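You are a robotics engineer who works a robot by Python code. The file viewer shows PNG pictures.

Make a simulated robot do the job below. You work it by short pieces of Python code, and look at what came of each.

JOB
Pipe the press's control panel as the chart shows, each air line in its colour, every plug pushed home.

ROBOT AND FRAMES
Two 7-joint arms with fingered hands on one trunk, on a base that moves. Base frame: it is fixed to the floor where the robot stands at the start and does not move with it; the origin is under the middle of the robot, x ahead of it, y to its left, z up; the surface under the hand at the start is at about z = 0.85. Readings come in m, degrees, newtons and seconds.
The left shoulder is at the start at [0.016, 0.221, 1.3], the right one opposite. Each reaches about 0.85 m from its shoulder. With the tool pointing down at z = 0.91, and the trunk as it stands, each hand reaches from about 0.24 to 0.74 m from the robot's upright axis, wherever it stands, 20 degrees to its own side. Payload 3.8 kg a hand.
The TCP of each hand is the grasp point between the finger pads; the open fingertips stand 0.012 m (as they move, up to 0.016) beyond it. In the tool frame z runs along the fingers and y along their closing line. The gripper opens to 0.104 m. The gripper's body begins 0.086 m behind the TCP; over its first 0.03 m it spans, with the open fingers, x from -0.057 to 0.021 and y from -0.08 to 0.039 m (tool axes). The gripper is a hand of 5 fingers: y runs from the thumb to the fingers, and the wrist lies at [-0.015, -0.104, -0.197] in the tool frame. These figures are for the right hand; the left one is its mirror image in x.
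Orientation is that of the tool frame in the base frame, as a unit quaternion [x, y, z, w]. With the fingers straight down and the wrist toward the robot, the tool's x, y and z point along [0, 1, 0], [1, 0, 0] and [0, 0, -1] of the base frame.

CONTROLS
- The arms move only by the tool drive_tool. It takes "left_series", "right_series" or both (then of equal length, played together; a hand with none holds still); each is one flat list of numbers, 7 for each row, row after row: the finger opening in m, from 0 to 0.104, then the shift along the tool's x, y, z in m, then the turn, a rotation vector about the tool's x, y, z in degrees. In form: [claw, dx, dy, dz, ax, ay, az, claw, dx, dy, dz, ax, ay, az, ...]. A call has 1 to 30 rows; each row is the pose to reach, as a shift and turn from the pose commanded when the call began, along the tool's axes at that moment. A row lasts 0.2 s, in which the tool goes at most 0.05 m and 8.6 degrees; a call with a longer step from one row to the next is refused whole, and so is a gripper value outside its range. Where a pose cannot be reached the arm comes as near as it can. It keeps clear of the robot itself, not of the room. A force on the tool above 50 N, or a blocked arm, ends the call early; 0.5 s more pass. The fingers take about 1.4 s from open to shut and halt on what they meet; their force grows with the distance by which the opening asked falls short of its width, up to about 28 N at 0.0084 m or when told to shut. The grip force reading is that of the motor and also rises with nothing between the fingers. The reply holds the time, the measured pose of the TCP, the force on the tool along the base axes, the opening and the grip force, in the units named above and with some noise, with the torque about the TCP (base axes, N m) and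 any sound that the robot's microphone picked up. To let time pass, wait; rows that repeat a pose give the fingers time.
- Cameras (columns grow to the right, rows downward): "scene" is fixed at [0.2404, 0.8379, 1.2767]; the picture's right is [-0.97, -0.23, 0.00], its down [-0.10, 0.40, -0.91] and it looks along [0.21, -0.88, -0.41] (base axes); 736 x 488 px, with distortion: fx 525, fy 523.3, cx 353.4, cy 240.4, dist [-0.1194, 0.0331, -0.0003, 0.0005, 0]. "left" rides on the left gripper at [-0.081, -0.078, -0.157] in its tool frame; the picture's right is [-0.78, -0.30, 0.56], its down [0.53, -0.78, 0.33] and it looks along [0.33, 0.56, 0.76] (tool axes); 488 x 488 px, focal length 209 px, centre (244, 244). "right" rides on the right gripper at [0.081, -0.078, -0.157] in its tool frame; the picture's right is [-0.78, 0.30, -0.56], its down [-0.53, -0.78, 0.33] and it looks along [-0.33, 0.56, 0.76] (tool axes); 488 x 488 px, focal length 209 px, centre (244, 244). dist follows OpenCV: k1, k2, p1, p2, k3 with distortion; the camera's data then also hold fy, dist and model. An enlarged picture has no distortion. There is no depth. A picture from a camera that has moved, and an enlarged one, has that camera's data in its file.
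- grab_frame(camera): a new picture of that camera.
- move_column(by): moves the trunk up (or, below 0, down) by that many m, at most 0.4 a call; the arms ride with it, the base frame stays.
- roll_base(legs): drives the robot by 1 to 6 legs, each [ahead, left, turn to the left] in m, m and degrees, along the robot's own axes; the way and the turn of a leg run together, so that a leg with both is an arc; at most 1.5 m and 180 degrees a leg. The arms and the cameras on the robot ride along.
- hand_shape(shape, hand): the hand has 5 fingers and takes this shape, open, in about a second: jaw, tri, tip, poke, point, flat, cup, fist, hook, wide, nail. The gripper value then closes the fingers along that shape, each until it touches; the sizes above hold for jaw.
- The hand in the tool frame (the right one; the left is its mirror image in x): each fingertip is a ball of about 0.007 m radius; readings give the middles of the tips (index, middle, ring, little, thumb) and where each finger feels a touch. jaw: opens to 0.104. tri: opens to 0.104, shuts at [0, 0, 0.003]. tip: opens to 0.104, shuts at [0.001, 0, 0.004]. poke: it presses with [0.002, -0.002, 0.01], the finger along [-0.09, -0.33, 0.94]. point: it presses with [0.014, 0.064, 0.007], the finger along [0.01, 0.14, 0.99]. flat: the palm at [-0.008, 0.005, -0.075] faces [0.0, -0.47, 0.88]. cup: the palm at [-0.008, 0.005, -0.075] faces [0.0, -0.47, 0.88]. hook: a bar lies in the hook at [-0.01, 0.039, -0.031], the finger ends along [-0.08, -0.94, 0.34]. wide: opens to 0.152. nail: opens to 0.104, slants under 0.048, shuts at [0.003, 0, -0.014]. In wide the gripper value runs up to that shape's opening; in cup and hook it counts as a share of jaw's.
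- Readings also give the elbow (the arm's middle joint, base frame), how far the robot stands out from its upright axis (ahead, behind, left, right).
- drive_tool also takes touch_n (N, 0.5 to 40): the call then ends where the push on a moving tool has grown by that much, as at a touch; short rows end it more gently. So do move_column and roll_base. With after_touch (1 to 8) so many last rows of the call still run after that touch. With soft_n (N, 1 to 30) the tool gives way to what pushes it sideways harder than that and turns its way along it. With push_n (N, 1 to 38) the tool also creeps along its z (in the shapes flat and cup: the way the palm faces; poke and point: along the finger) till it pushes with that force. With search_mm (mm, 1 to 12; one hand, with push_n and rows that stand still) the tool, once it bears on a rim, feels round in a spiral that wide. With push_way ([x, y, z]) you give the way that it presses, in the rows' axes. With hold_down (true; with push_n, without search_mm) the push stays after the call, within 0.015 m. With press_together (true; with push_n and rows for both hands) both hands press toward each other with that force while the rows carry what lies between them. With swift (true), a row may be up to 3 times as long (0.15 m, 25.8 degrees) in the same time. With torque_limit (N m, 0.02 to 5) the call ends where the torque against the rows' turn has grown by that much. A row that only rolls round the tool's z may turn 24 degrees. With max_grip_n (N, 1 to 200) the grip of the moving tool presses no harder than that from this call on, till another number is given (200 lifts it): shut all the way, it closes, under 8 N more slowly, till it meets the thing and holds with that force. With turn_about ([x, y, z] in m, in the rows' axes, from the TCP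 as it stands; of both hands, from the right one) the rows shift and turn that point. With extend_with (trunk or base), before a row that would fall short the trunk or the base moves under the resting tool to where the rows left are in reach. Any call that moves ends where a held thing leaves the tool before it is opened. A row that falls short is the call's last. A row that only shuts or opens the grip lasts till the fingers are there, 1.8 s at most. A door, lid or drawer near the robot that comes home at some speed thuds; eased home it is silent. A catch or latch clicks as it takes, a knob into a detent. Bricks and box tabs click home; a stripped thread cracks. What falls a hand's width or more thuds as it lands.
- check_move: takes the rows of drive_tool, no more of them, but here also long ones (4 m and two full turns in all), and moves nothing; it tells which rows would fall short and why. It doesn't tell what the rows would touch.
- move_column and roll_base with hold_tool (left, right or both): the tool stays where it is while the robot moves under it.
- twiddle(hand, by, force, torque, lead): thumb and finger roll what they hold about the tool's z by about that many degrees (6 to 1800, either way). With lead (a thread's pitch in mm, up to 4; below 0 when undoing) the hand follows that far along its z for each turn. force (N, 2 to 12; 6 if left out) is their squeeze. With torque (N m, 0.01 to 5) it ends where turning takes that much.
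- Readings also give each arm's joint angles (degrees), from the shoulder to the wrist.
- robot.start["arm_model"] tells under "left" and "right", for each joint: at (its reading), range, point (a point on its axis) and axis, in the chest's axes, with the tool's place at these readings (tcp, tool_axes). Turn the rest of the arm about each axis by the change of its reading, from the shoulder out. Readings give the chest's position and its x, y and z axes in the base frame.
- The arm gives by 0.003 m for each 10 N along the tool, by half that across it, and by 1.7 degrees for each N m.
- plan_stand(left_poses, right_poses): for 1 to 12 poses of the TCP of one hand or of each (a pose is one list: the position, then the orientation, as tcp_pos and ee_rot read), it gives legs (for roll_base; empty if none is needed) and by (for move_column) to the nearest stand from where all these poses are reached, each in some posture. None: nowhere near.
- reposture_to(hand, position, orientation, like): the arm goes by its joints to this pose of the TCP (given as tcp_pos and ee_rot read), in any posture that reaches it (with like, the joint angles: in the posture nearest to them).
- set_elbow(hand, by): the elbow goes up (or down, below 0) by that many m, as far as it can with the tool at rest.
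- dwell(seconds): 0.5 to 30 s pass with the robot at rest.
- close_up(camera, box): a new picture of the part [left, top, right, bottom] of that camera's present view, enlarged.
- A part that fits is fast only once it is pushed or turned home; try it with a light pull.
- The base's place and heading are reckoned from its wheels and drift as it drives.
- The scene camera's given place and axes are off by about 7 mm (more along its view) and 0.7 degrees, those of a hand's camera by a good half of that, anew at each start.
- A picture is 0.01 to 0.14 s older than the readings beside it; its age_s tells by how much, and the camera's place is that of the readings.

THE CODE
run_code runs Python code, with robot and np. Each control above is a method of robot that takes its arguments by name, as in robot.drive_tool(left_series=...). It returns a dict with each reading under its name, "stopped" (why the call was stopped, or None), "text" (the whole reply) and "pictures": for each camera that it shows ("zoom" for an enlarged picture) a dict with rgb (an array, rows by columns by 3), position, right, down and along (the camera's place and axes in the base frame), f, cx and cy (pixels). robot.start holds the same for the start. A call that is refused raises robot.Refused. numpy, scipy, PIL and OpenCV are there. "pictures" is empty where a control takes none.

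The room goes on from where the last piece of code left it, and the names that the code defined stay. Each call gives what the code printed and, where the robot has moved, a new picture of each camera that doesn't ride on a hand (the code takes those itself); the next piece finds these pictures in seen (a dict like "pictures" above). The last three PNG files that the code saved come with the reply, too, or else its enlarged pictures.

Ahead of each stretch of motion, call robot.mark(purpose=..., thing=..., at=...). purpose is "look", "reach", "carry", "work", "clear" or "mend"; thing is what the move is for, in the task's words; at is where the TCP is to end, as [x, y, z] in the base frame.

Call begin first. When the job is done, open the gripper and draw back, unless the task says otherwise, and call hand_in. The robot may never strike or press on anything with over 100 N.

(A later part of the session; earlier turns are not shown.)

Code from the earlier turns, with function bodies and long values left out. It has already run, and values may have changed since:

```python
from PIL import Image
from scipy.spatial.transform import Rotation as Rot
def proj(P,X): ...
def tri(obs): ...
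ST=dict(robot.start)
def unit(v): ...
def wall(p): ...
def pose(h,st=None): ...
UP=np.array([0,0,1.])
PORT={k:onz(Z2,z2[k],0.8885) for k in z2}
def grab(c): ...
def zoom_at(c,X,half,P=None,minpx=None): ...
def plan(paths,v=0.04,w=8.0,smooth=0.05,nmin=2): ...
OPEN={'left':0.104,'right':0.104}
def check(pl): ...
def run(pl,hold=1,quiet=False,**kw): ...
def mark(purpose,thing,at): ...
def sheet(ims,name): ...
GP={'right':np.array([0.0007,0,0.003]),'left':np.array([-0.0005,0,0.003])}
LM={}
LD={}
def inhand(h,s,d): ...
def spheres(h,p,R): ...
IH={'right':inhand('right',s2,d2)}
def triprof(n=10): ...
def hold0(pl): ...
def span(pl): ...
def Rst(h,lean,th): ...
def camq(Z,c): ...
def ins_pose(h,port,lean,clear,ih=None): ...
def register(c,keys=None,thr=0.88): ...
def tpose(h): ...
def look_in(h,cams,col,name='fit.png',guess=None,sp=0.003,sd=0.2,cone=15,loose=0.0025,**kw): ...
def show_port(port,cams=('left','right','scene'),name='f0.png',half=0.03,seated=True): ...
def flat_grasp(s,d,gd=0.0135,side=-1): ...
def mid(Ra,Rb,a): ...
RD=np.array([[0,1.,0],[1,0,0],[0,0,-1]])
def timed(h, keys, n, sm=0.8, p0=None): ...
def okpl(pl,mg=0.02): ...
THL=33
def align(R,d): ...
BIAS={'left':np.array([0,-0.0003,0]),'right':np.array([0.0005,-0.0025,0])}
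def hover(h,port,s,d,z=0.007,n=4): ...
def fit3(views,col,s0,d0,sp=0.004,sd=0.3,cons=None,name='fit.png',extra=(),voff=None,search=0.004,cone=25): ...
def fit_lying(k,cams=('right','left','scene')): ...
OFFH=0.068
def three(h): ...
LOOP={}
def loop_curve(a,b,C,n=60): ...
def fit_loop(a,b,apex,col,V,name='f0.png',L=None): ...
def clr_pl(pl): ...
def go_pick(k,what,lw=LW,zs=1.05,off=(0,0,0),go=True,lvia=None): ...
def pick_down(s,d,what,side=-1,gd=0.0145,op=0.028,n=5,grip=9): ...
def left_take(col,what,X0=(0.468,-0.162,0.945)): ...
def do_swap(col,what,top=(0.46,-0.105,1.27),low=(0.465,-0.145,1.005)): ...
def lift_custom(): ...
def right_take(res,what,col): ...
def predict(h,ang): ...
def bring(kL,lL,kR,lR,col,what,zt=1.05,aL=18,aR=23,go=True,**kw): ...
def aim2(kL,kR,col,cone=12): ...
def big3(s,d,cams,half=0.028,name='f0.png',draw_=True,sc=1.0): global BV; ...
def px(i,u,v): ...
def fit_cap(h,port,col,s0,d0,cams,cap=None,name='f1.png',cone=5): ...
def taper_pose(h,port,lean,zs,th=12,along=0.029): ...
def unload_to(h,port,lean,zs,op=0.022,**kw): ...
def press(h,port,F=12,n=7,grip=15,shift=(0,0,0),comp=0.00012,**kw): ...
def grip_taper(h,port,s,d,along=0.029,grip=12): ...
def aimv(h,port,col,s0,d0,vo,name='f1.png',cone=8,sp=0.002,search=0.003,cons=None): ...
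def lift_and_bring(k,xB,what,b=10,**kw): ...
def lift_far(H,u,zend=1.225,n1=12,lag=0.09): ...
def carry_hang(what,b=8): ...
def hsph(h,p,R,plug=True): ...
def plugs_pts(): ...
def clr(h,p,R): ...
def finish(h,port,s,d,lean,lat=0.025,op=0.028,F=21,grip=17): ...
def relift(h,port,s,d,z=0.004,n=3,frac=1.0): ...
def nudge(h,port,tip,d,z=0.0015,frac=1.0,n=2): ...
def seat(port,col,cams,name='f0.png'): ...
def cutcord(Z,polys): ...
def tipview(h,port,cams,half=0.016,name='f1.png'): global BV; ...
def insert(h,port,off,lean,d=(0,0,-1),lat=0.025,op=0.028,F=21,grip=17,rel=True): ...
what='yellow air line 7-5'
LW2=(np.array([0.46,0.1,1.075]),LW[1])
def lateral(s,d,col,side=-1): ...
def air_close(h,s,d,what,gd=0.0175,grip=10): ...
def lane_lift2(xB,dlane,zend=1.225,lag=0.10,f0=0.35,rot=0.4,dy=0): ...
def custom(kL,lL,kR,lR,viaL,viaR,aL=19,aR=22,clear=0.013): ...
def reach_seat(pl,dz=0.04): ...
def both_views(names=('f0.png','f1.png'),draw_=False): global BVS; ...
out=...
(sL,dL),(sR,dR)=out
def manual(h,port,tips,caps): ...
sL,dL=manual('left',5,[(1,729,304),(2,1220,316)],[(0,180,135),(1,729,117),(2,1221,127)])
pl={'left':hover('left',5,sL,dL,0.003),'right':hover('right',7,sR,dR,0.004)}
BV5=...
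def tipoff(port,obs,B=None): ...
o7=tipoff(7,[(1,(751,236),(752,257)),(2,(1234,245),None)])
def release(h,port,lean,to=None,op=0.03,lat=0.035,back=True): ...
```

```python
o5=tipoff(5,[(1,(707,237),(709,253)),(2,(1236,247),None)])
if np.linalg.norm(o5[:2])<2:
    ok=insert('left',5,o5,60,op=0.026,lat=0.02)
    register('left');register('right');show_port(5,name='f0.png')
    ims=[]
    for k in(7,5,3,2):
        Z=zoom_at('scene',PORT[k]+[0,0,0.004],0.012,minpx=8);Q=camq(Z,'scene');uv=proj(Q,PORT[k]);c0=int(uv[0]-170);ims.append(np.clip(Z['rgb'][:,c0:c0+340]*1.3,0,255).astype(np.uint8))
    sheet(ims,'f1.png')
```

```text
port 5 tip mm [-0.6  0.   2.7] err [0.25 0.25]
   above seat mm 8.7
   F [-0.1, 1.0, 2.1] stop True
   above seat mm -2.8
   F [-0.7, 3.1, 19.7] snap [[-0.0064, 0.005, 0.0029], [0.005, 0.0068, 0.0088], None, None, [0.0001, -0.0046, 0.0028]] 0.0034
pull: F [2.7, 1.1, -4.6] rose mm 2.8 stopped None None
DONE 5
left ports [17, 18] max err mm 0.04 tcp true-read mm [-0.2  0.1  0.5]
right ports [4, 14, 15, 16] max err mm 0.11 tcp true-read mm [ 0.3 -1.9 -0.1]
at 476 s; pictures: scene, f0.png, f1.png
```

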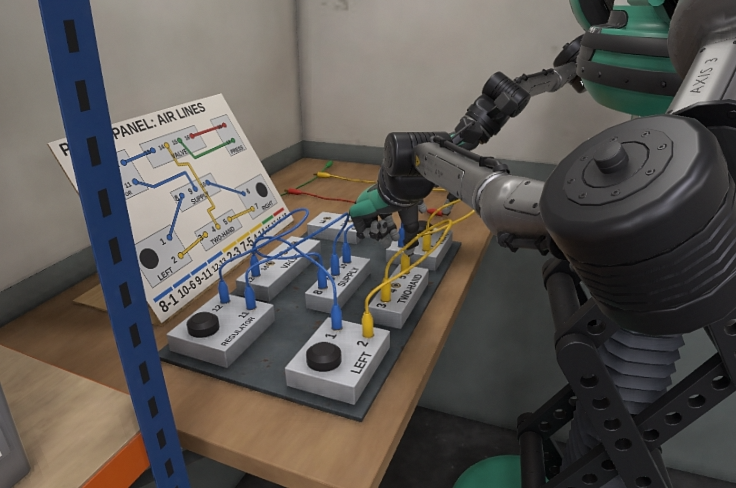

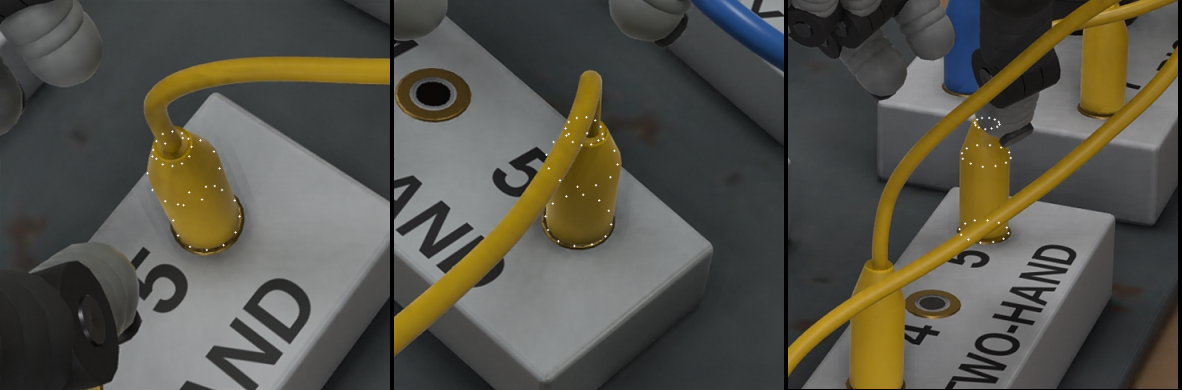

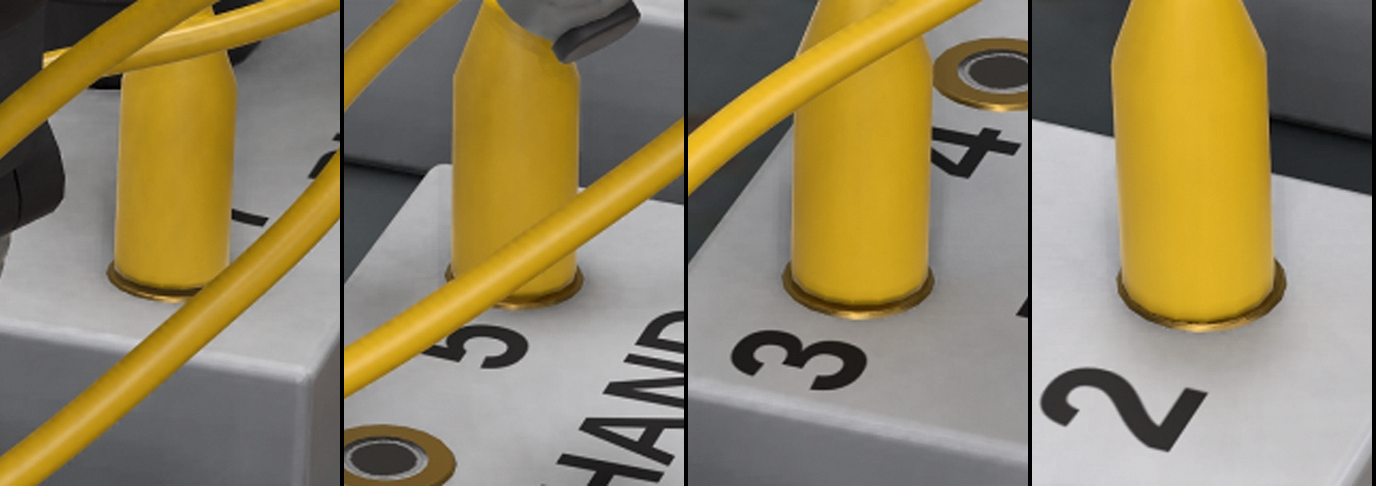

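```python
V=[camq(zoom_at('scene',[0.29,0.07,0.96],0.11),'scene'),camq(grab('right'),'right'),camq(grab('left'),'left')]
X=fit_loop(5,7,(0.225,0.08,1.0),'yellow',V,L=0.315)
X=fit_loop(10,6,(0.32,0.065,1.02),'blue',V,L=0.312,name='f1.png')
what='yellow air line 4-14'
go_pick('Y3n',what,lw=LW2,go=False,zs=1.06)
```

```text
(5, 7) len 0.312 cost 42.3 [[0.313, 0.099, 0.948], [0.246, 0.084, 0.974], [0.238, 0.083, 0.985], [0.231, 0.032, 0.963], [0.268, 0.027, 0.98]]
(10, 6) len 0.311 cost 113.1 [[0.434, 0.087, 0.938], [0.349, 0.061, 0.968], [0.356, 0.03, 0.938], [0.354, 0.012, 0.919], [0.353, 0.054, 0.956]]
(0.102, 0, 8, 8) wall 0.108 {'right': (0.018, 7, [0.296, 0.025, 0.959], 'plugs 0.048', 0), 'left': (0.016, 19, [0.407, 0.179, 0.982], 'plugs 0.037', 0)}
17 rows: right hand would fall short: row 1, 2, 3, 4, 5, 6, 7, 8, 9, 10, 11, 12, 13, 14, 15, 16 (row 1: joint 4 at its end (1 is at the shoulder); short by 0.011 m and 1.0 degrees; another posture of the arm reaches the last pose; with extend_with the robot looks for a place from which the rows are in reach)
at 476 s; pictures: scene, f0.png, f1.png
```

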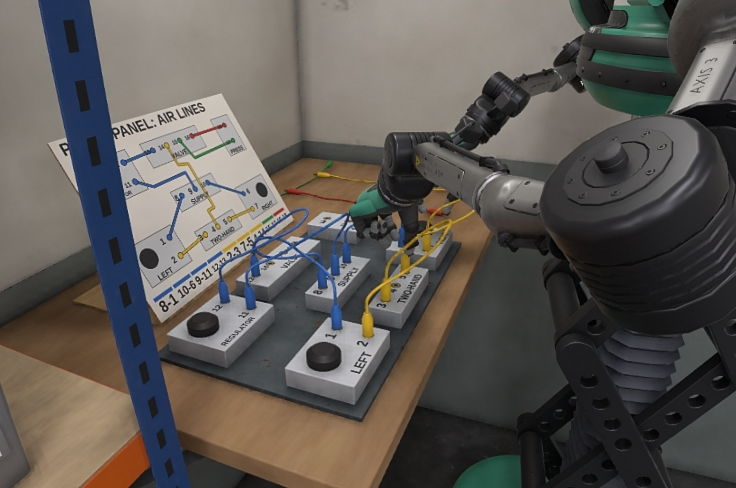

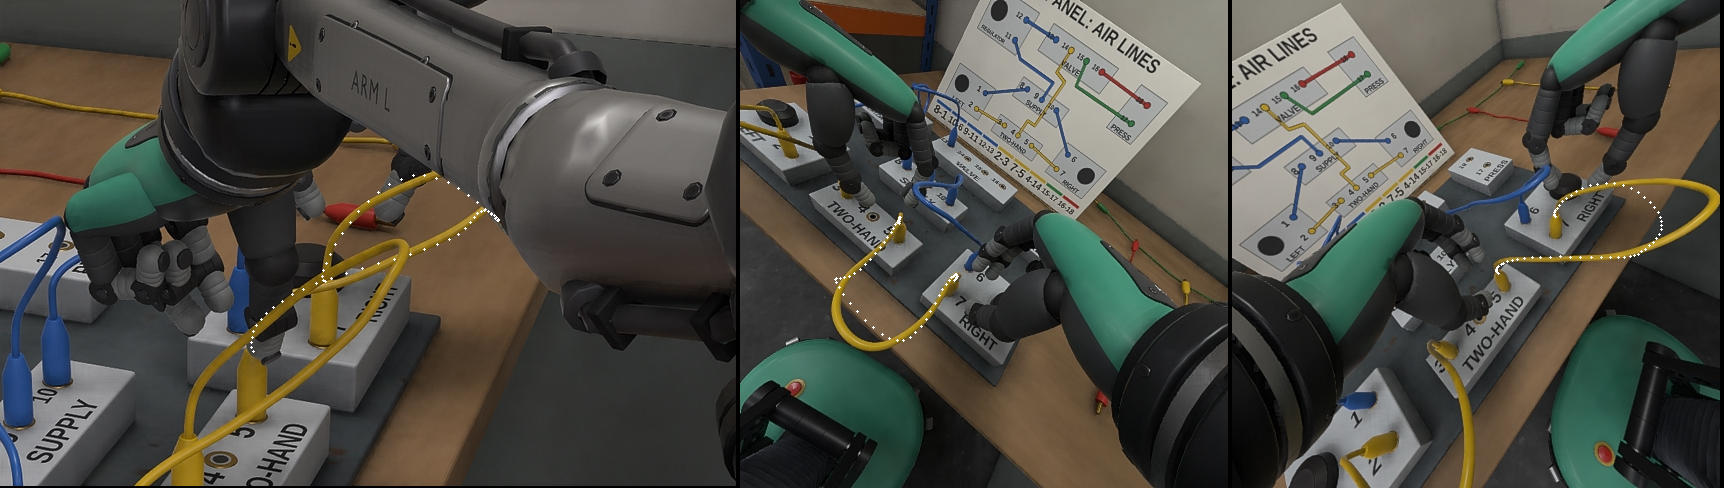

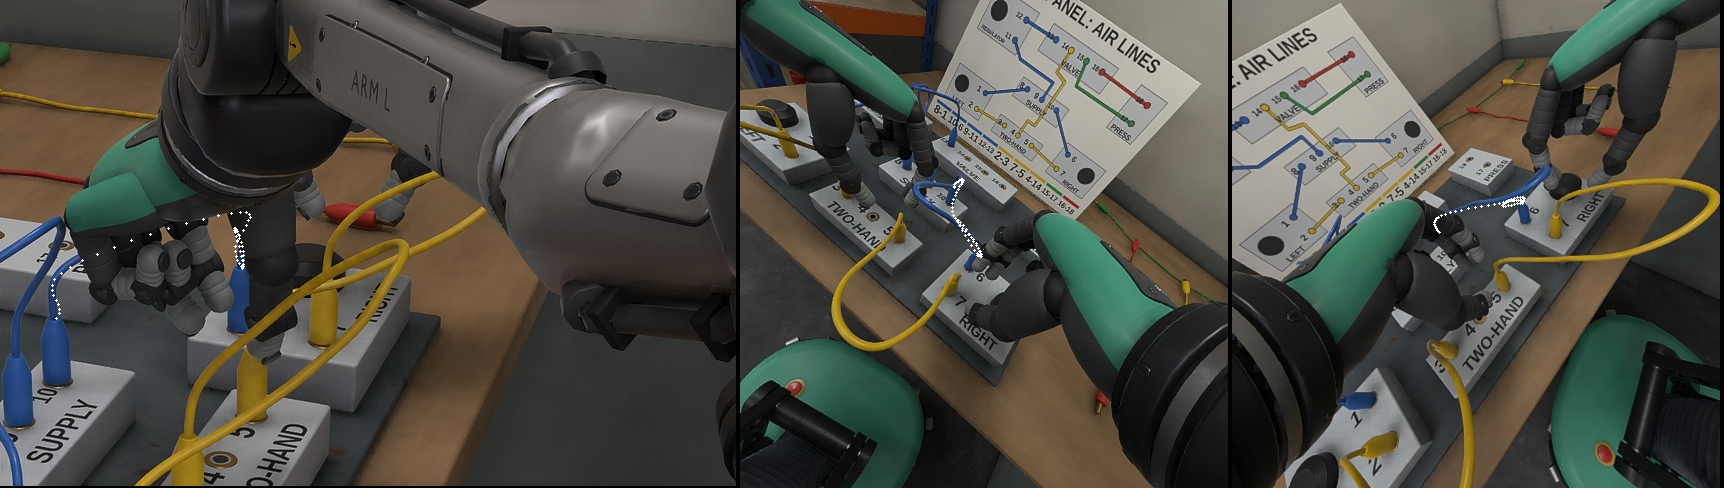

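```python
def go_via(k,what,via,lvia,lw=LW2,go=True,off=(0,0,0),side=-1,op=0.03):
    pg,Rg=flat_grasp(LM[k],LD[k],side=side);r0,l0=pose('right'),pose('left');pre=pg+[0,0,0.032]+off
    pl=plan({'right':[(t,np.array(x,float),mid(r0[1],Rg,f),op) for t,x,f in via]+[(1,pre,Rg,op)],'left':[(t,np.array(x,float),mid(l0[1],lw[1],f),0.03) for t,x,f in lvia]+[(1,lw[0],lw[1],0.038)]},smooth=0.06)
    w=min(float(np.min([wall(s)-q for s,q in zip(*spheres('right',*a))])) for a in pl['right'][0]);print('wall %.3f'%w,clr_pl(pl))
    if okpl(pl) and w>0.005 and go:
        mark('reach',what,pre);run(pl,hold=1);return True
r0,l0=pose('right'),pose('left');print(r0[0],l0[0])
LOOP[(10,6)]=loop_curve(10,6,np.array([[0.42,0.085,0.955],[0.37,0.08,1.0],[0.35,0.06,1.025],[0.345,0.03,1.0],[0.352,0.016,0.955]]))
LOOP[(5,7)]=loop_curve(5,7,np.array([[0.313,0.099,0.948],[0.25,0.085,0.98],[0.22,0.06,1.005],[0.24,0.035,0.995],[0.28,0.027,0.965]]))
via=[(0.13,r0[0]+[0.02,-0.05,0.0],0.03),(0.35,(0.385,-0.15,0.96),0.3),(0.75,(0.33,-0.34,0.945),0.9)]
lvia=[(0.35,l0[0]+[0.0,0.01,0.1],0.1)]
go_via('Y3n',what,via,lvia,go=False)
```

```text
[0.3014 0.0012 0.9567] [0.3404 0.1324 0.9449]
wall 0.108 {'right': (0.023, 11, [0.348, 0.021, 0.979], 'plugs 0.037', 0), 'left': (0.014, 19, [0.407, 0.179, 0.982], 'plugs 0.032', 0)}
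gap (0.113, 0, 8, 8) steps {'right': (np.float64(0.038), np.float64(7.7)), 'left': (np.float64(0.023), np.float64(5.6))}
17 rows: every row is in reach
at 476 s; pictures: scene
```

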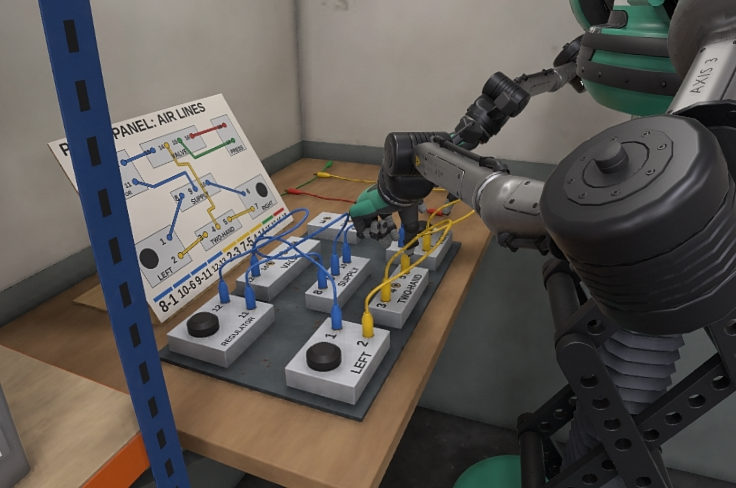

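```python
if go_via('Y3n',what,via,lvia):
    s,d=fit_lying('Y3n',cams=('right',));inhand('right',s,d)
    pg,Rg=flat_grasp(s,d,0.0125);print(check({'right':([(np.r_[pg[:2],0.857],Rg)],[0.03])}));print(okpl(lane_lift2(0.55,-LD['Y3n'],rot=0.0)),okpl(lane_lift2(0.55,-LD['Y3n'],rot=0.3)))
```

```text
wall 0.108 {'right': (0.023, 11, [0.348, 0.021, 0.979], 'plugs 0.037', 0), 'left': (0.014, 19, [0.407, 0.179, 0.982], 'plugs 0.032', 0)}
gap (0.113, 0, 8, 8) steps {'right': (np.float64(0.038), np.float64(7.7)), 'left': (np.float64(0.023), np.float64(5.6))}
17 rows: every row is in reach
t 480.0 stopped: None
  left [0.4632, 0.1002, 1.0777] F [0.0, -0.9, 0.2] T [-0.01, 0.0, 0.01] open 0.0349 0.0 q [47.5, 40.7, -56.4, 116.8, 43.7, -60.5, 71.2] elb [0.1951, 0.4986, 1.1625]
  right [0.276, -0.3871, 0.8947] F [0.0, -0.2, -0.2] T [0.02, 0.0, 0.0] open 0.0289 0.1 q [-20.5, 84.8, -16.5, 115.7, 39.3, -85.6, 139.4] elb [0.0301, -0.4013, 1.2712]
  extra {"left joints allow a turn about the tool's z of": [210.0, -120.0], "right joints allow a turn about the tool's z of": [60.0, -90.0]}
plug [ 0.2691 -0.3758  0.8575] [-0.997  0.078 -0.002] [('ru', 65)] offs [ 0. -0.]
in hand right [-0.0085 -0.0101  0.0372] [-0.997  0.072  0.002] angle -89.9
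1 rows: every row is in reach
True
gap (0.339, 7, 8, 0) steps {'right': (np.float64(0.031), np.float64(0.0))}
21 rows: every row is in reach
gap (0.352, 6, 8, 0) steps {'right': (np.float64(0.031), np.float64(2.2))}
21 rows: every row is in reach
True True
at 480 s; pictures: scene, fit.png
```

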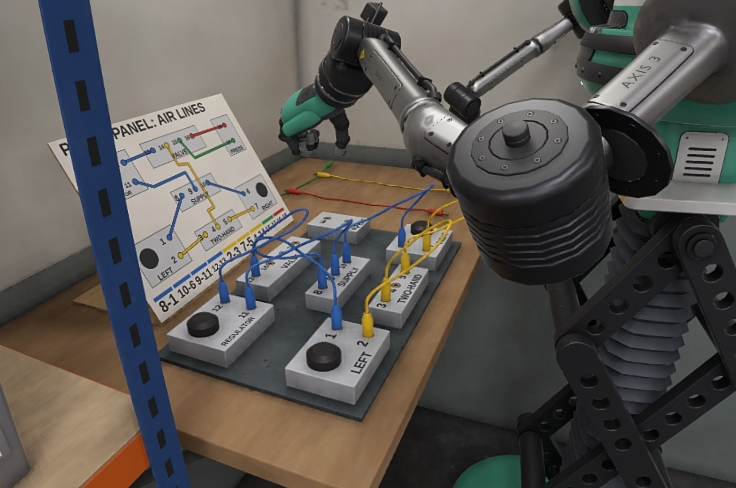

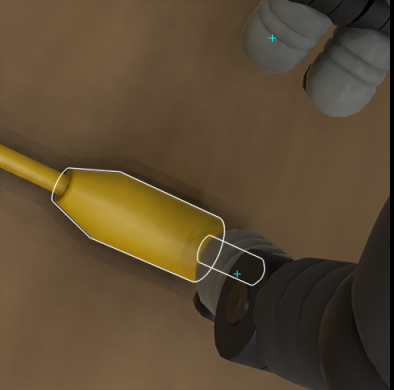

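```python
R0=pose('right')[1];s1=s+R0@[-0.0008,0.0006,0];res=None
r=pick_down(s1,d,what,gd=0.0128,grip=15);Image.fromarray(zoom_at('right',s-d*0.012,0.035)['rgb']).save('fit.png')
if three('right') and r['right_opening']>0.007 and lift_and_bring('Y3n',0.55,what,b=10,rot=0.3):
    if left_take('yellow',what,X0=(0.467,-0.16,0.945)): res=do_swap('yellow',what)
```

```text
None [0.2815, -0.3761, 0.8616] [-0.2, -0.5, 1.5]
t 483.7 stopped: None
  left [0.4635, 0.0993, 1.0774] F [-0.4, 0.3, -0.5] T [-0.01, 0.04, 0.02] open 0.0349 0.1 q [47.5, 40.8, -56.4, 116.9, 43.6, -60.4, 71.2] elb [0.1951, 0.4986, 1.1625]
  right [0.2828, -0.3744, 0.8637] F [0.0, 0.8, 4.5] T [0.13, -0.08, 0.0] open 0.001 11.0 q [-16.0, 75.3, -20.5, 112.4, 29.9, -86.3, 133.4] elb [0.019, -0.3915, 1.2279]
  extra {'left_mean force': [0.06, -0.18, -0.03], 'right_mean force': [-0.06, 0.62, 3.45], 'right_touch': [[0.0089, 0.0043, 0.0058], [-0.0077, 0.0038, 0.0047], None, None, [0.0015, -0.0144, 0.0092]], "right joints allow a turn about the tool's z of": [70.0, -90.0]}
at 484 s; pictures: scene, fit.png
```

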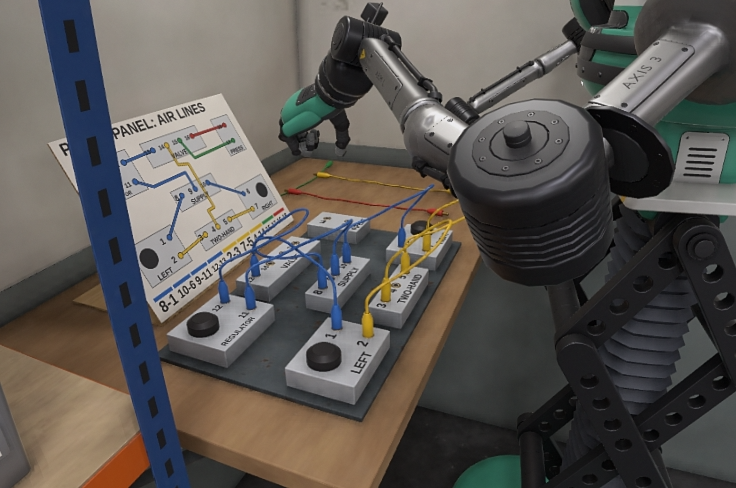

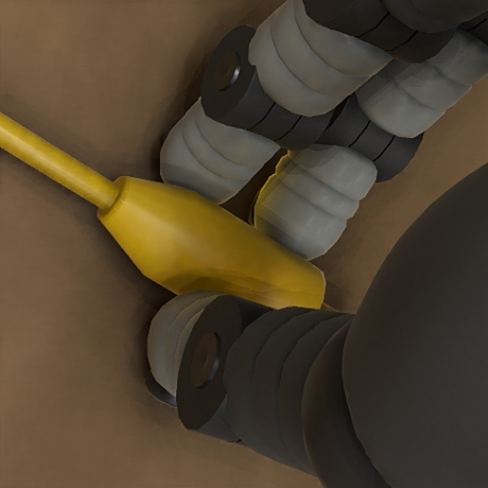

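```python
print(r['right_fingertips']);p,R=pose('right');mark('carry',what,p+[0,0,0.012])
r=run({'right':([(p+UP*0.002,R),(p+UP*0.004,R),(p+UP*0.012,R)],[0]*3)},hold=0);print(r['right_fingertips']);Image.fromarray(zoom_at('right',pose('right')[0],0.035)['rgb']).save('fit.png')
```

```text
[[0.0086, 0.0084, 0.0046], [-0.0097, 0.0092, 0.0048], [-0.0252, -0.0079, -0.0559], [-0.0365, -0.0083, -0.062], [0.0001, -0.0163, 0.0048]]
t 484.8 stopped: None
  left [0.4637, 0.0988, 1.0773] F [0.3, -0.1, -0.2] T [0.03, 0.0, 0.01] open 0.0349 0.1 q [47.5, 40.8, -56.4, 116.9, 43.6, -60.4, 71.2] elb [0.1951, 0.4986, 1.1625]
  right [0.281, -0.3743, 0.8738] F [-0.3, -0.2, 0.3] T [0.0, 0.04, -0.04] open 0.0056 15.0 q [-17.2, 77.5, -19.3, 114.2, 31.7, -86.7, 134.3] elb [0.0173, -0.4009, 1.2345]
  extra {'right_touch': [[0.0087, 0.0052, 0.0048], [-0.0089, 0.0048, 0.0043], None, None, [-0.0004, -0.0089, 0.0052]], "right joints allow a turn about the tool's z of": [70.0, -90.0]}
[[0.0091, 0.0092, 0.0031], [-0.0094, 0.01, 0.0043], [-0.0243, -0.0068, -0.0635], [-0.036, -0.006, -0.0692], [-0.0007, -0.0147, 0.003]]
at 485 s; pictures: scene, fit.png
```

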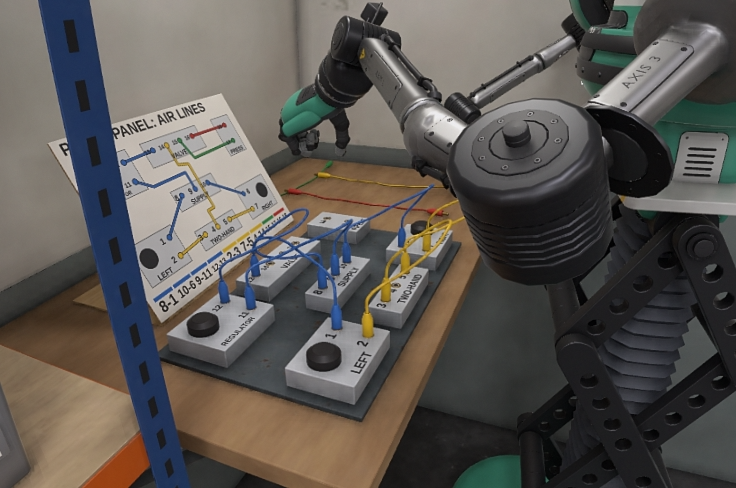

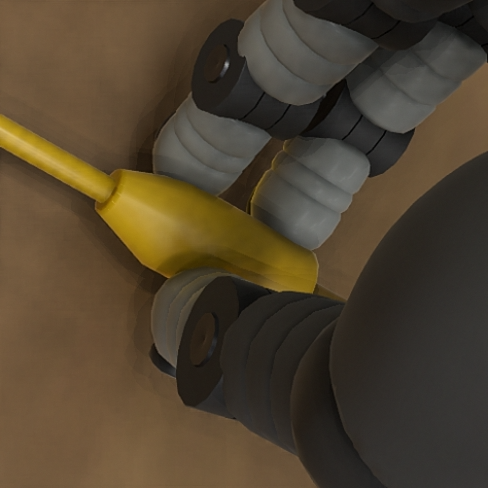

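```python
def lane_lift3(xB,dlane,zend=1.225,lag=0.10,f0=0.35,rot=0.3):
    r0=pose('right');u=unit([dlane[0],dlane[1],0]);p0=r0[0];h0=p0+r0[1][:,0]*OFFH;h1=p0+u*(xB-p0[0])/u[0];a1=1-lag/np.linalg.norm(h1-h0)
    def K(i,a,z,b):
        R=mid(r0[1],RD,rot*b);return (i,np.r_[(h0+(h1-h0)*a-R[:,0]*OFFH)[:2],z],R,0)
    return hold0({'right':timed('right',[(1,p0+[0,0,0.008],r0[1],0),K(4,a1*f0,0.95,0.12),K(12,a1,1.158,0.6),K(16,1,1.175,0.9),K(20,1,zend,1),K(21,1,zend+0.002,1)],21,sm=1.0)})
pl=lane_lift3(0.55,-LD['Y3n']);res=None
if okpl(pl):
    mark('carry',what,pl['right'][0][-1][0]);r=run(pl,hold=0)
    if not r['stopped'] and three('right') and carry_hang(what,b=11):
        if left_take('yellow',what,X0=(0.467,-0.16,0.945)): res=do_swap('yellow',what)
```

```text
gap (0.342, 5, 8, 0) steps {'right': (np.float64(0.028), np.float64(2.1))}
21 rows: every row is in reach
t 489.7 stopped: None
  left [0.4638, 0.0987, 1.0773] F [0.0, 0.2, -0.2] T [-0.06, -0.01, 0.02] open 0.0349 0.1 q [47.3, 40.8, -56.5, 116.7, 43.5, -60.2, 71.2] elb [0.1965, 0.4999, 1.1612]
  right [0.4905, -0.4432, 1.2265] F [-0.2, 0.6, -0.6] T [0.0, -0.01, -0.03] open 0.0058 15.3 q [-22.6, 122.2, 16.1, 86.1, 83.4, -72.8, 79.8] elb [0.1029, -0.3583, 1.4527]
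  extra {'right_touch': [[0.0087, 0.0049, 0.0052], [-0.0093, 0.0048, 0.0039], None, None, [-0.0004, -0.0088, 0.0049]], "right joints allow a turn about the tool's z of": [70.0, -120.0]}
gap (0.173, 15, 8, 10) steps {'right': (np.float64(0.022), np.float64(4.8)), 'left': (np.float64(0.033), np.float64(0.1))}
16 rows: every row is in reach
t 493.7 stopped: None
  left [0.4655, -0.0976, 0.9595] F [-0.3, 0.4, -0.1] T [0.01, -0.01, 0.03] open 0.035 0.1 q [44.7, 5.0, -69.7, 83.0, 18.0, -53.3, 80.8] elb [0.226, 0.327, 1.1077]
  right [0.4646, -0.2265, 1.2736] F [-0.5, 0.7, -1.1] T [-0.05, 0.04, -0.02] open 0.0051 14.7 q [-9.1, 113.1, 25.4, 111.2, 97.2, -62.7, 33.4] elb [0.0638, -0.377, 1.4324]
  extra {'right_touch': [[0.0088, 0.0034, 0.0047], [-0.0092, 0.0045, 0.0038], None, None, [-0.0002, -0.0086, 0.0054]], "left joints allow a turn about the tool's z of": [40.0, -60.0], "right joints allow a turn about the tool's z of": [120.0, -130.0]}
settle [[466.0, -178.0, 949.0], [465.0, -166.0, 945.0], [465.0, -166.0, 945.0]]
plug [ 0.4644 -0.1658  0.9322] [ 0.015 -0.058 -0.998] [('lu', 51), ('su', 51), ('ru', 31)] offs [ 0.   0.   0.  -1.7  0.6 -1.4]
plug [ 0.4641 -0.163   0.9318] [ 0.006 -0.044 -0.999] [('lu', 39), ('su', 94)] offs [-0.   0.   0.5 -1.5]
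correct mm [-1.7  2.2 -1.4]
t 499.2 stopped: None
  left [0.4657, -0.1615, 0.9528] F [0.6, -0.3, 0.5] T [0.0, -0.02, -0.02] open 0.0059 7.8 q [51.8, -3.9, -79.6, 69.9, 18.0, -44.6, 92.0] elb [0.2422, 0.2796, 1.1361]
  right [0.4641, -0.2268, 1.2733] F [0.2, 0.1, -0.6] T [0.0, -0.01, 0.0] open 0.0048 15.4 q [-9.2, 113.0, 25.3, 111.2, 97.0, -62.5, 33.5] elb [0.0638, -0.377, 1.4324]
  extra {'left_mean force': [-0.34, 0.23, -0.11], 'left_touch': [[-0.0045, 0.005, -0.0007], [0.0068, 0.0081, 0.0049], None, None, [0.0006, -0.005, 0.0019]], 'right_mean force': [-0.21, -0.1, -0.59], 'right_touch': [[0.0085, 0.0036, 0.0054], [-0.0092, 0.0051, 0.0037], None, None, [-0.0002, -0.0083, 0.0053]], "left joints allow a turn about the tool's z of": [90.0, -40.0]}
[0.305 0.305 0.206]
gap (0.133, 1, 8, 10) steps {'right': (np.float64(0.024), np.float64(7.6)), 'left': (np.float64(0.032), np.float64(2.0))}
16 rows: every row is in reach
after swap None [[-0.0049, 0.0073, -0.0038], [0.0068, 0.0076, 0.0047], None, None, [0.002, -0.0049, 0.0027]] 0.004 [[0.0088, 0.0043, 0.0049], [-0.0086, 0.0048, 0.0039], None, None, [0.0004, -0.009, 0.0054]]
gap (0.093, 10, 10, 8) steps {'right': (np.float64(0.001), np.float64(7.6)), 'left': (np.float64(0.0), np.float64(0.0))}
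11 rows: every row is in reach
t 506.7 stopped: None
  left [0.4597, -0.1034, 1.2697] F [-0.3, -0.2, 0.0] T [0.01, -0.01, 0.02] open 0.004 9.8 q [86.7, -1.0, -64.4, 86.2, 51.3, -85.0, 82.5] elb [0.3069, 0.2991, 1.3044]
  right [0.4651, -0.1487, 1.0075] F [-0.2, 0.8, 0.5] T [0.03, 0.0, 0.04] open 0.032 0.2 q [3.1, 65.5, -14.0, 108.0, 82.2, -40.3, 25.3] elb [0.0476, -0.374, 1.1857]
  extra {'left_touch': [[-0.0044, 0.007, -0.0039], [0.0082, 0.0082, 0.0039], None, None, [0.0021, -0.0053, 0.0034]], "left joints allow a turn about the tool's z of": [130.0, -60.0], "right joints allow a turn about the tool's z of": [160.0, -170.0]}
settle [[471.0, -143.0, 1009.0], [471.0, -143.0, 1009.0]]
plug [ 0.4738 -0.1387  0.9872] [-0.076  0.197 -0.977] [('ru', 48), ('su', 87), ('lu', 46)] offs [-0.  -0.  -0.1 -0.9  2.2 -0.2]
in hand right [0.0034 0.01   0.0064] [-0.419 -0.074  0.905] angle -24.8
at 507 s; pictures: scene, f0.png, f1.png, f2.png
```

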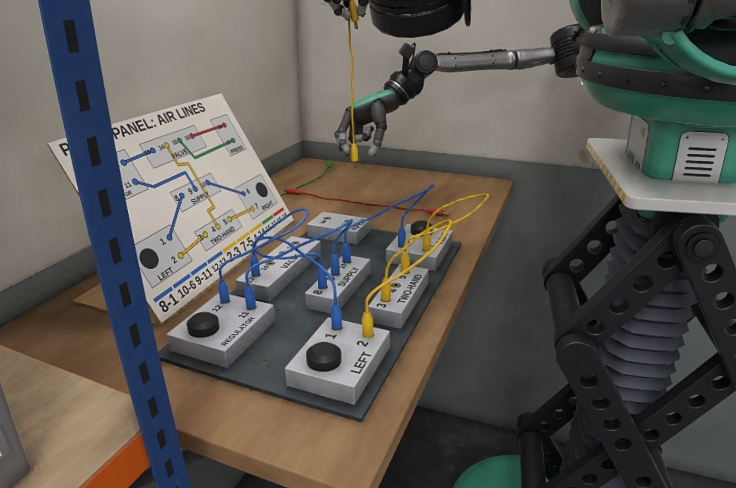

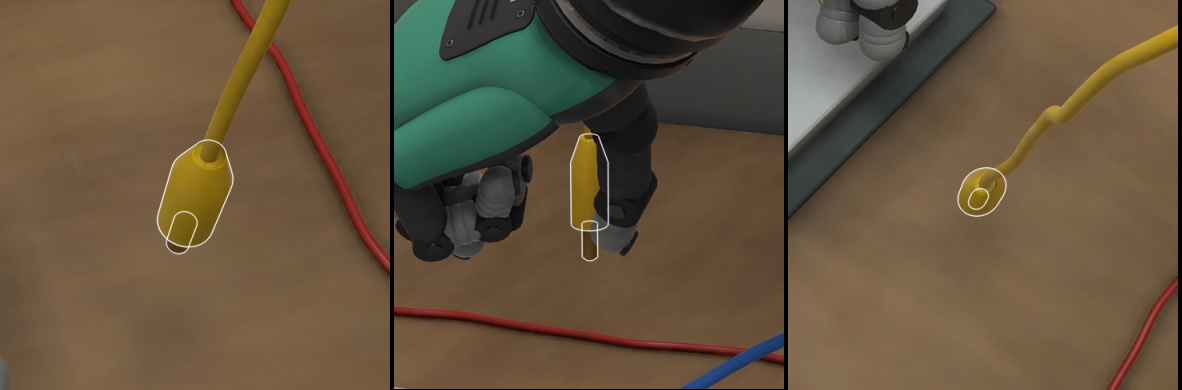

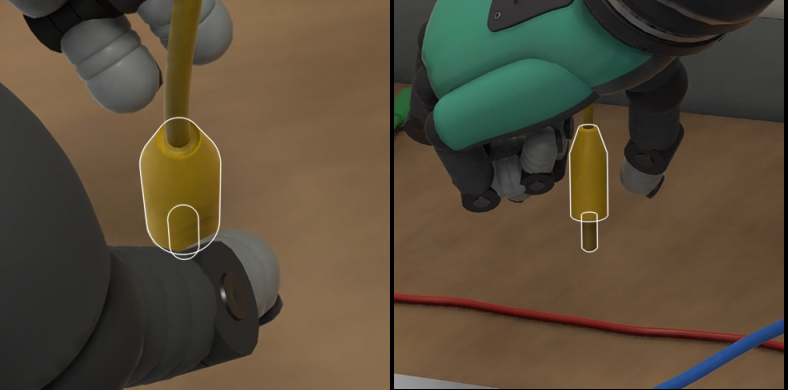

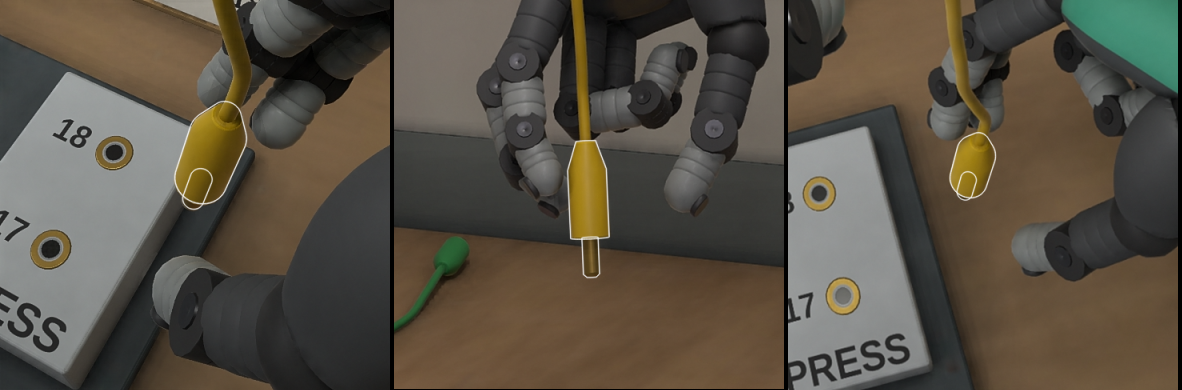

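```python
def right_take2(res,what,col):
    sA,dA=res;h='right';R=align(Rst('right',-90,THL),dA);pg=sA-dA*0.017-R@(GP[h]+[0,-0.001,0]);p0,R0=pose(h)
    n=max(2,int(np.ceil(np.degrees(Rot.from_matrix(R0.T@R).magnitude())/6)),int(np.ceil(np.linalg.norm(pg-p0)/0.006)))
    ps=[(p0+(pg-p0)*a,mid(R0,R,a)) for a in triprof(n)]
    mark('reach',what+', hanging plug',pg);r=run({h:(ps,list(np.linspace(OPEN[h],0.03,n+1)[1:]))},hold=0,quiet=True)
    V=[(zoom_at(c,sA-dA*0.008,0.035),c) for c in('right','scene','left')]
    s2,d2=fit3(V,col,sA,dA,sp=0.004,sd=0.08,name='f2.png',voff={'right':0,'scene':0.002,'left':0.002},search=0.005,cone=6)
    if np.linalg.norm(s2-sA)>0.009: print('moved');return False
    air_close('right',s2,d2,what+', hanging plug',gd=0.017);ok=three('right')
    look_in('right',['right','scene','left'],col,cone=20,name='f0.png');look_in('left',['left','scene'],col,cone=25,name='f1.png');return ok
print(right_take2(res,what,'yellow'));print(ST['left_fingertips'])
```

```text
plug [ 0.4744 -0.1381  0.9868] [-0.086  0.21  -0.974] [('ru', 36), ('su', 89), ('lu', 42)] offs [-0.  -0.   0.5 -0.8  2.9  0.3]
correct mm [-0.4  1.9 -0.3]
t 509.5 stopped: None
  left [0.4582, -0.1043, 1.269] F [0.0, -0.1, 0.4] T [0.04, 0.0, 0.0] open 0.004 10.3 q [86.7, -1.0, -64.4, 86.2, 51.3, -85.0, 82.5] elb [0.3069, 0.2991, 1.3044]
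  right [0.4758, -0.1448, 1.0079] F [-0.2, 0.6, 0.1] T [0.01, 0.02, -0.03] open 0.0039 9.8 q [8.0, 60.0, -15.2, 100.7, 91.2, -45.6, 19.9] elb [0.062, -0.3678, 1.164]
  extra {'left_mean force': [0.13, 0.09, -0.09], 'left_touch': [[-0.0047, 0.0071, -0.0047], [0.0084, 0.0077, 0.004], None, None, [0.0019, -0.005, 0.003]], 'right_mean force': [-0.37, 0.04, 0.25], 'right_touch': [[0.0055, 0.006, 0.0019], [-0.0075, 0.0066, 0.0052], None, None, [-0.0009, -0.0054, 0.0024]], "right joints allow a turn about the tool's z of": [170.0, -110.0]}
plug [ 0.4774 -0.138   0.9886] [-0.07   0.302 -0.951] [('ru', 22), ('su', 61), ('lu', 20)] offs [ 0.  -0.  -1.1  1.   1.7 -0.7]
  in hand right [-0.0084  0.003   0.0184] [-0.446  0.002  0.895] angle -26.5 touch along/radial [(np.float64(-21.0), np.float64(5.9)), (np.float64(-12.2), np.float64(6.2)), (np.float64(-17.7), np.float64(8.4))]
plug [ 0.4583 -0.1041  1.2505] [-0.178 -0.05  -0.983] [('lu', 25), ('su', 64)] offs [ 0.  -0.  -1.8 -0.6]
  in hand left [0.008  0.0001 0.0167] [ 0.357 -0.171  0.918] angle 21.2 touch along/radial [(np.float64(-25.4), np.float64(4.9)), (np.float64(-12.8), np.float64(7.4)), (np.float64(-13.9), np.float64(7.7))]
True
[[-0.0094, 0.0053, 0.0044], [0.0087, 0.0117, 0.0038], [0.0251, -0.0033, -0.0647], [0.0371, -0.0057, -0.0707], [-0.0003, -0.0095, 0.0034]]
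at 510 s; pictures: scene, f2.png, f0.png, f1.png
```

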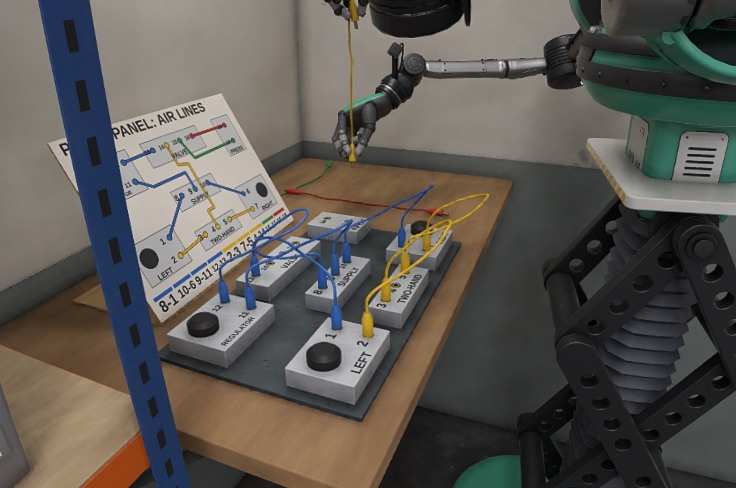

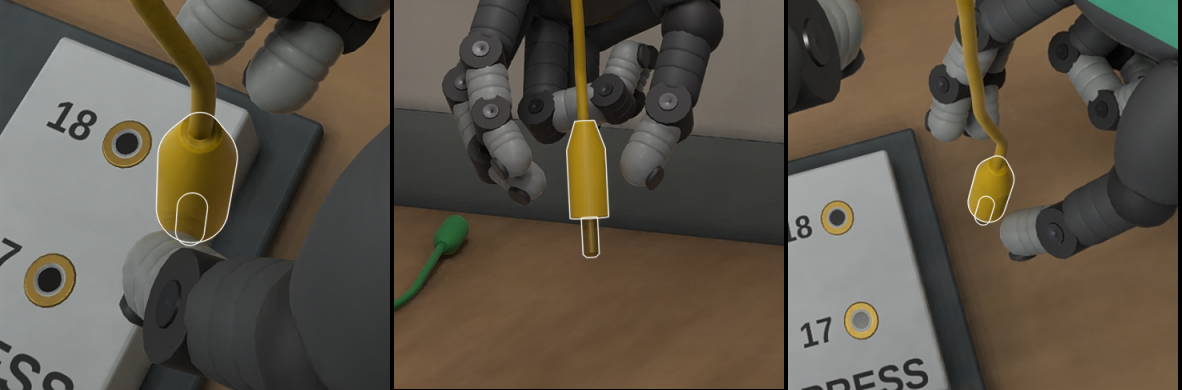

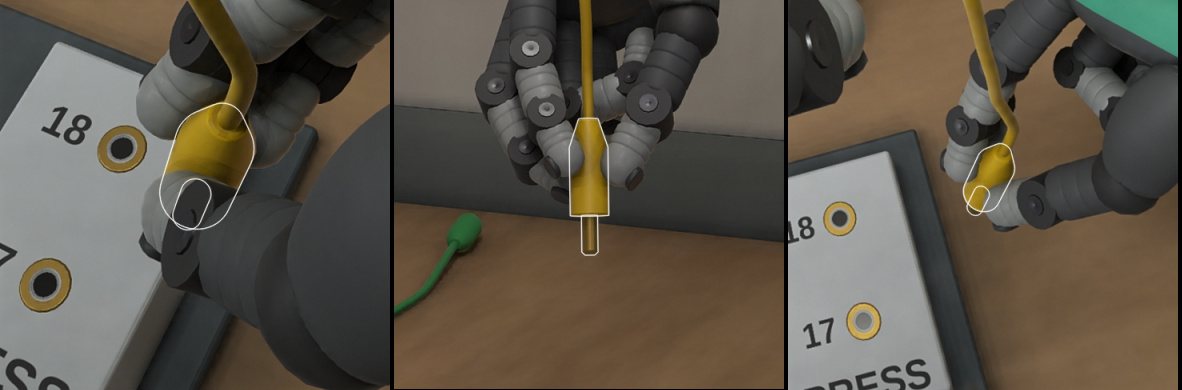

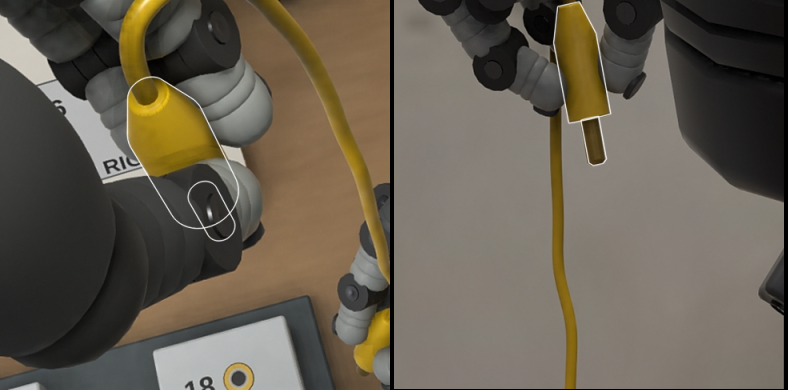

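```python
V=[camq(zoom_at('scene',[0.31,0.12,0.96],0.15),'scene'),camq(grab('left'),'left'),camq(grab('right'),'right')]
X=fit_loop(10,6,(0.31,0.055,1.02),'blue',V[:2],L=0.312,name='f0.png')
X=fit_loop(5,7,(0.21,0.06,1.0),'yellow',V[:2],L=0.315,name='f1.png')
X=fit_loop(2,3,(0.245,0.22,1.0),'yellow',V[:1],L=0.315,name='f2.png')
keep=dict(IH);predict('right',22)
for ln in(40,50,62,75,90): print('L',ln,clr('left',*ins_pose('left',4,ln,-0.016)))
for ln in(-45,-60,-75,-90): print('R',ln,clr('right',*ins_pose('right',14,ln,-0.018)))
IH.update(keep)
```

```text
(10, 6) len 0.313 cost 4.1 [[0.412, 0.081, 0.953], [0.358, 0.08, 0.982], [0.303, 0.074, 1.018], [0.317, 0.035, 0.991], [0.335, 0.026, 0.969]]
(5, 7) len 0.315 cost 28.3 [[0.295, 0.088, 0.959], [0.267, 0.09, 0.969], [0.218, 0.039, 0.989], [0.218, 0.027, 0.99], [0.27, 0.024, 0.978]]
(2, 3) len 0.315 cost 1.7 [[0.339, 0.275, 0.955], [0.279, 0.233, 0.992], [0.273, 0.197, 1.01], [0.28, 0.203, 0.978], [0.303, 0.195, 0.983]]
L 40 (-0.003, 2, [0.332, 0.194, 0.96], 'plugs 0.013')
L 50 (-0.009, 2, [0.332, 0.194, 0.96], 'plugs 0.017')
L 62 (-0.017, 1, [0.286, 0.242, 0.985], 'plugs 0.013')
L 75 (-0.031, 1, [0.276, 0.226, 0.997], 'plugs 0.010')
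L 90 (-0.043, 1, [0.272, 0.21, 1.008], 'plugs 0.004')
R -45 (0.017, 11, [0.56, 0.167, 0.934], 'plugs 0.013')
R -60 (0.021, 9, [0.562, 0.168, 0.919], 'plugs 0.016')
R -75 (0.025, 9, [0.562, 0.168, 0.919], 'plugs 0.017')
R -90 (0.028, 7, [0.562, 0.168, 0.919], 'plugs 0.019')
at 510 s; pictures: f0.png, f1.png, f2.png
```

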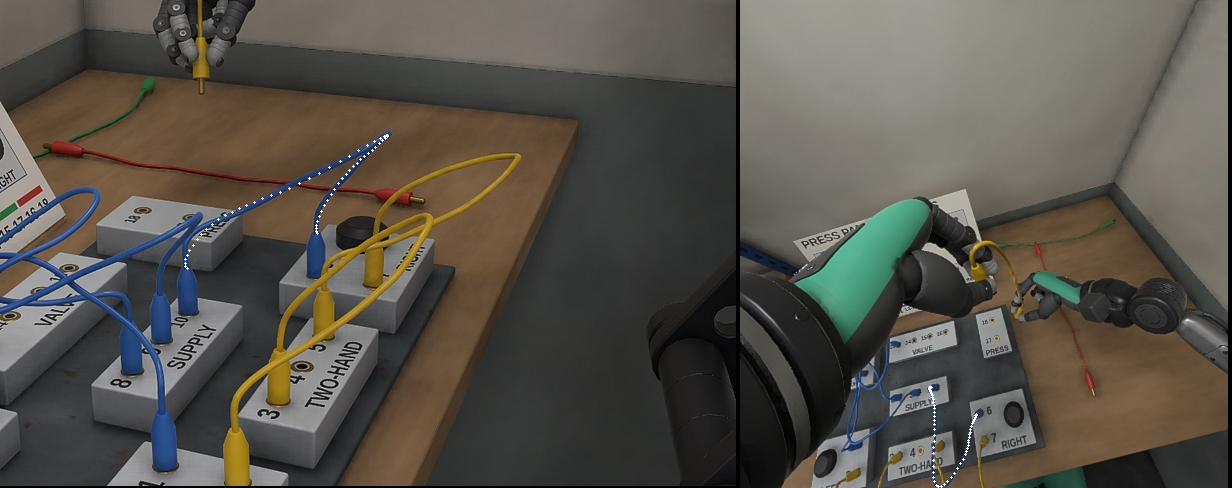

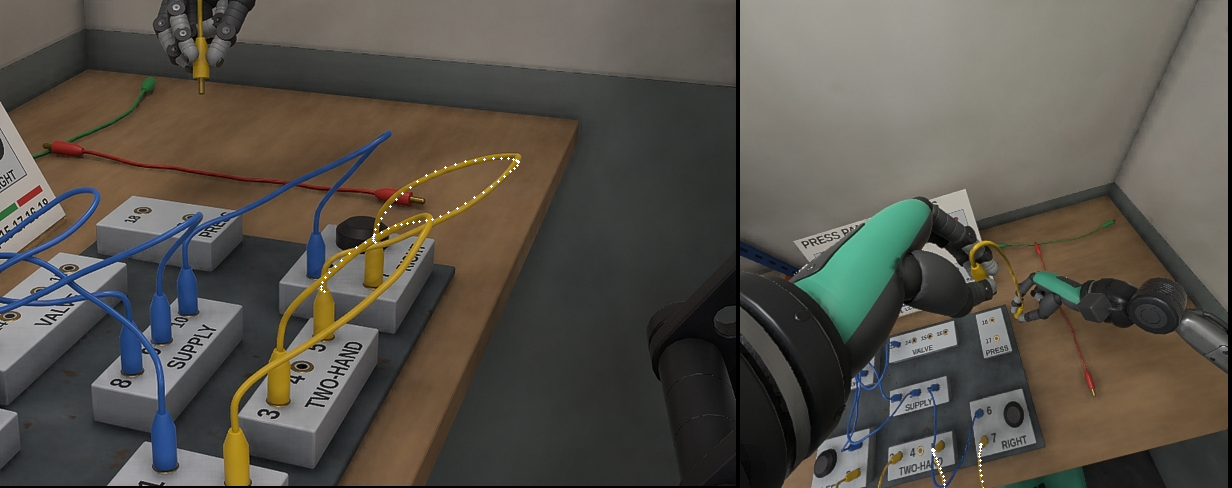

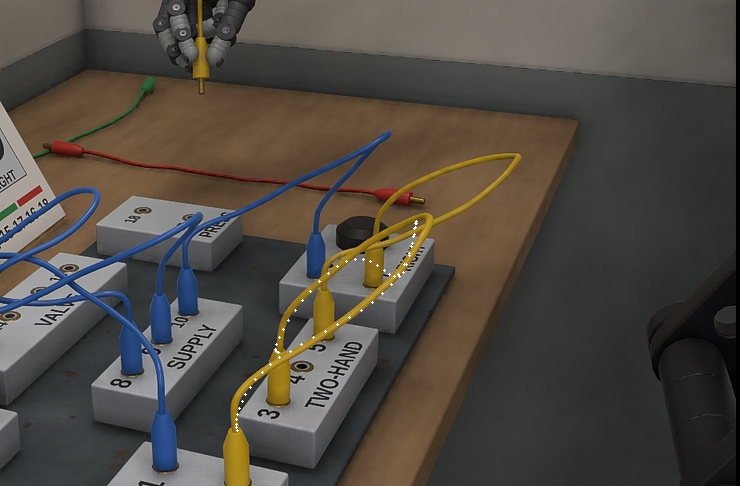

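```python
def one_port(h,k,ln,via,oth,clear=0.011,ih=None):
    o='right' if h=='left' else 'left';p,R=ins_pose(h,k,ln,clear,ih);p=p-BIAS[h];q0=pose(h);o0=pose(o)
    out={h:[(t,np.array(x,float) if ab else p+x,mid(q0[1],R,fr),0) for t,x,fr,ab in via]+[(1,p,R,0)],o:oth}
    pl=plan(out,v=0.033,w=7,smooth=0.05);print('span',span(pl))
    for g in pl: print(g,[clr(g,*q)[0] for q in pl[g][0]],clr(g,*pl[g][0][-1]))
    return pl
a,b=IH['left'];c=a-b*(a[2]-0.003)/b[2];b2=unit([0.31,-0.14,0.94]);ihL=(c+b2*np.linalg.norm(a-c),b2)
RW=Rst('right',-70,24)
pl=hold0(one_port('left',4,48,[(0.35,(0.41,0.04,1.195),0.6,1),(0.68,(0.008,0.012,0.14),1,0)],[(0.35,np.array([0.455,-0.09,1.025]),mid(pose('right')[1],RW,0.6),0),(0.75,np.array([0.42,0.01,1.03]),RW,0),(1,np.array([0.415,0.025,1.022]),RW,0)],ih=ihL))
print(okpl(pl));reach_seat({'left':pl['left']})
```

```text
span [0.259 0.259 0.167]
left [0.299, 0.275, 0.249, 0.225, 0.201, 0.176, 0.151, 0.127, 0.106, 0.092, 0.085, 0.064, 0.041, 0.021, 0.002, -0.007, -0.005] (-0.005, 3, [0.405, 0.185, 0.985], 'plugs 0.023')
right [0.19, 0.182, 0.174, 0.166, 0.158, 0.149, 0.139, 0.129, 0.119, 0.109, 0.1, 0.087, 0.075, 0.068, 0.063, 0.06, 0.058] (0.058, 22, [0.399, 0.078, 0.961], 'plugs 0.091')
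gap (0.091, 0, 10, 8) steps {'left': (np.float64(0.032), np.float64(4.3)), 'right': (np.float64(0.017), np.float64(3.3))}
17 rows: every row is in reach
True
10 rows: every row is in reach
at 510 s; pictures: scene
```

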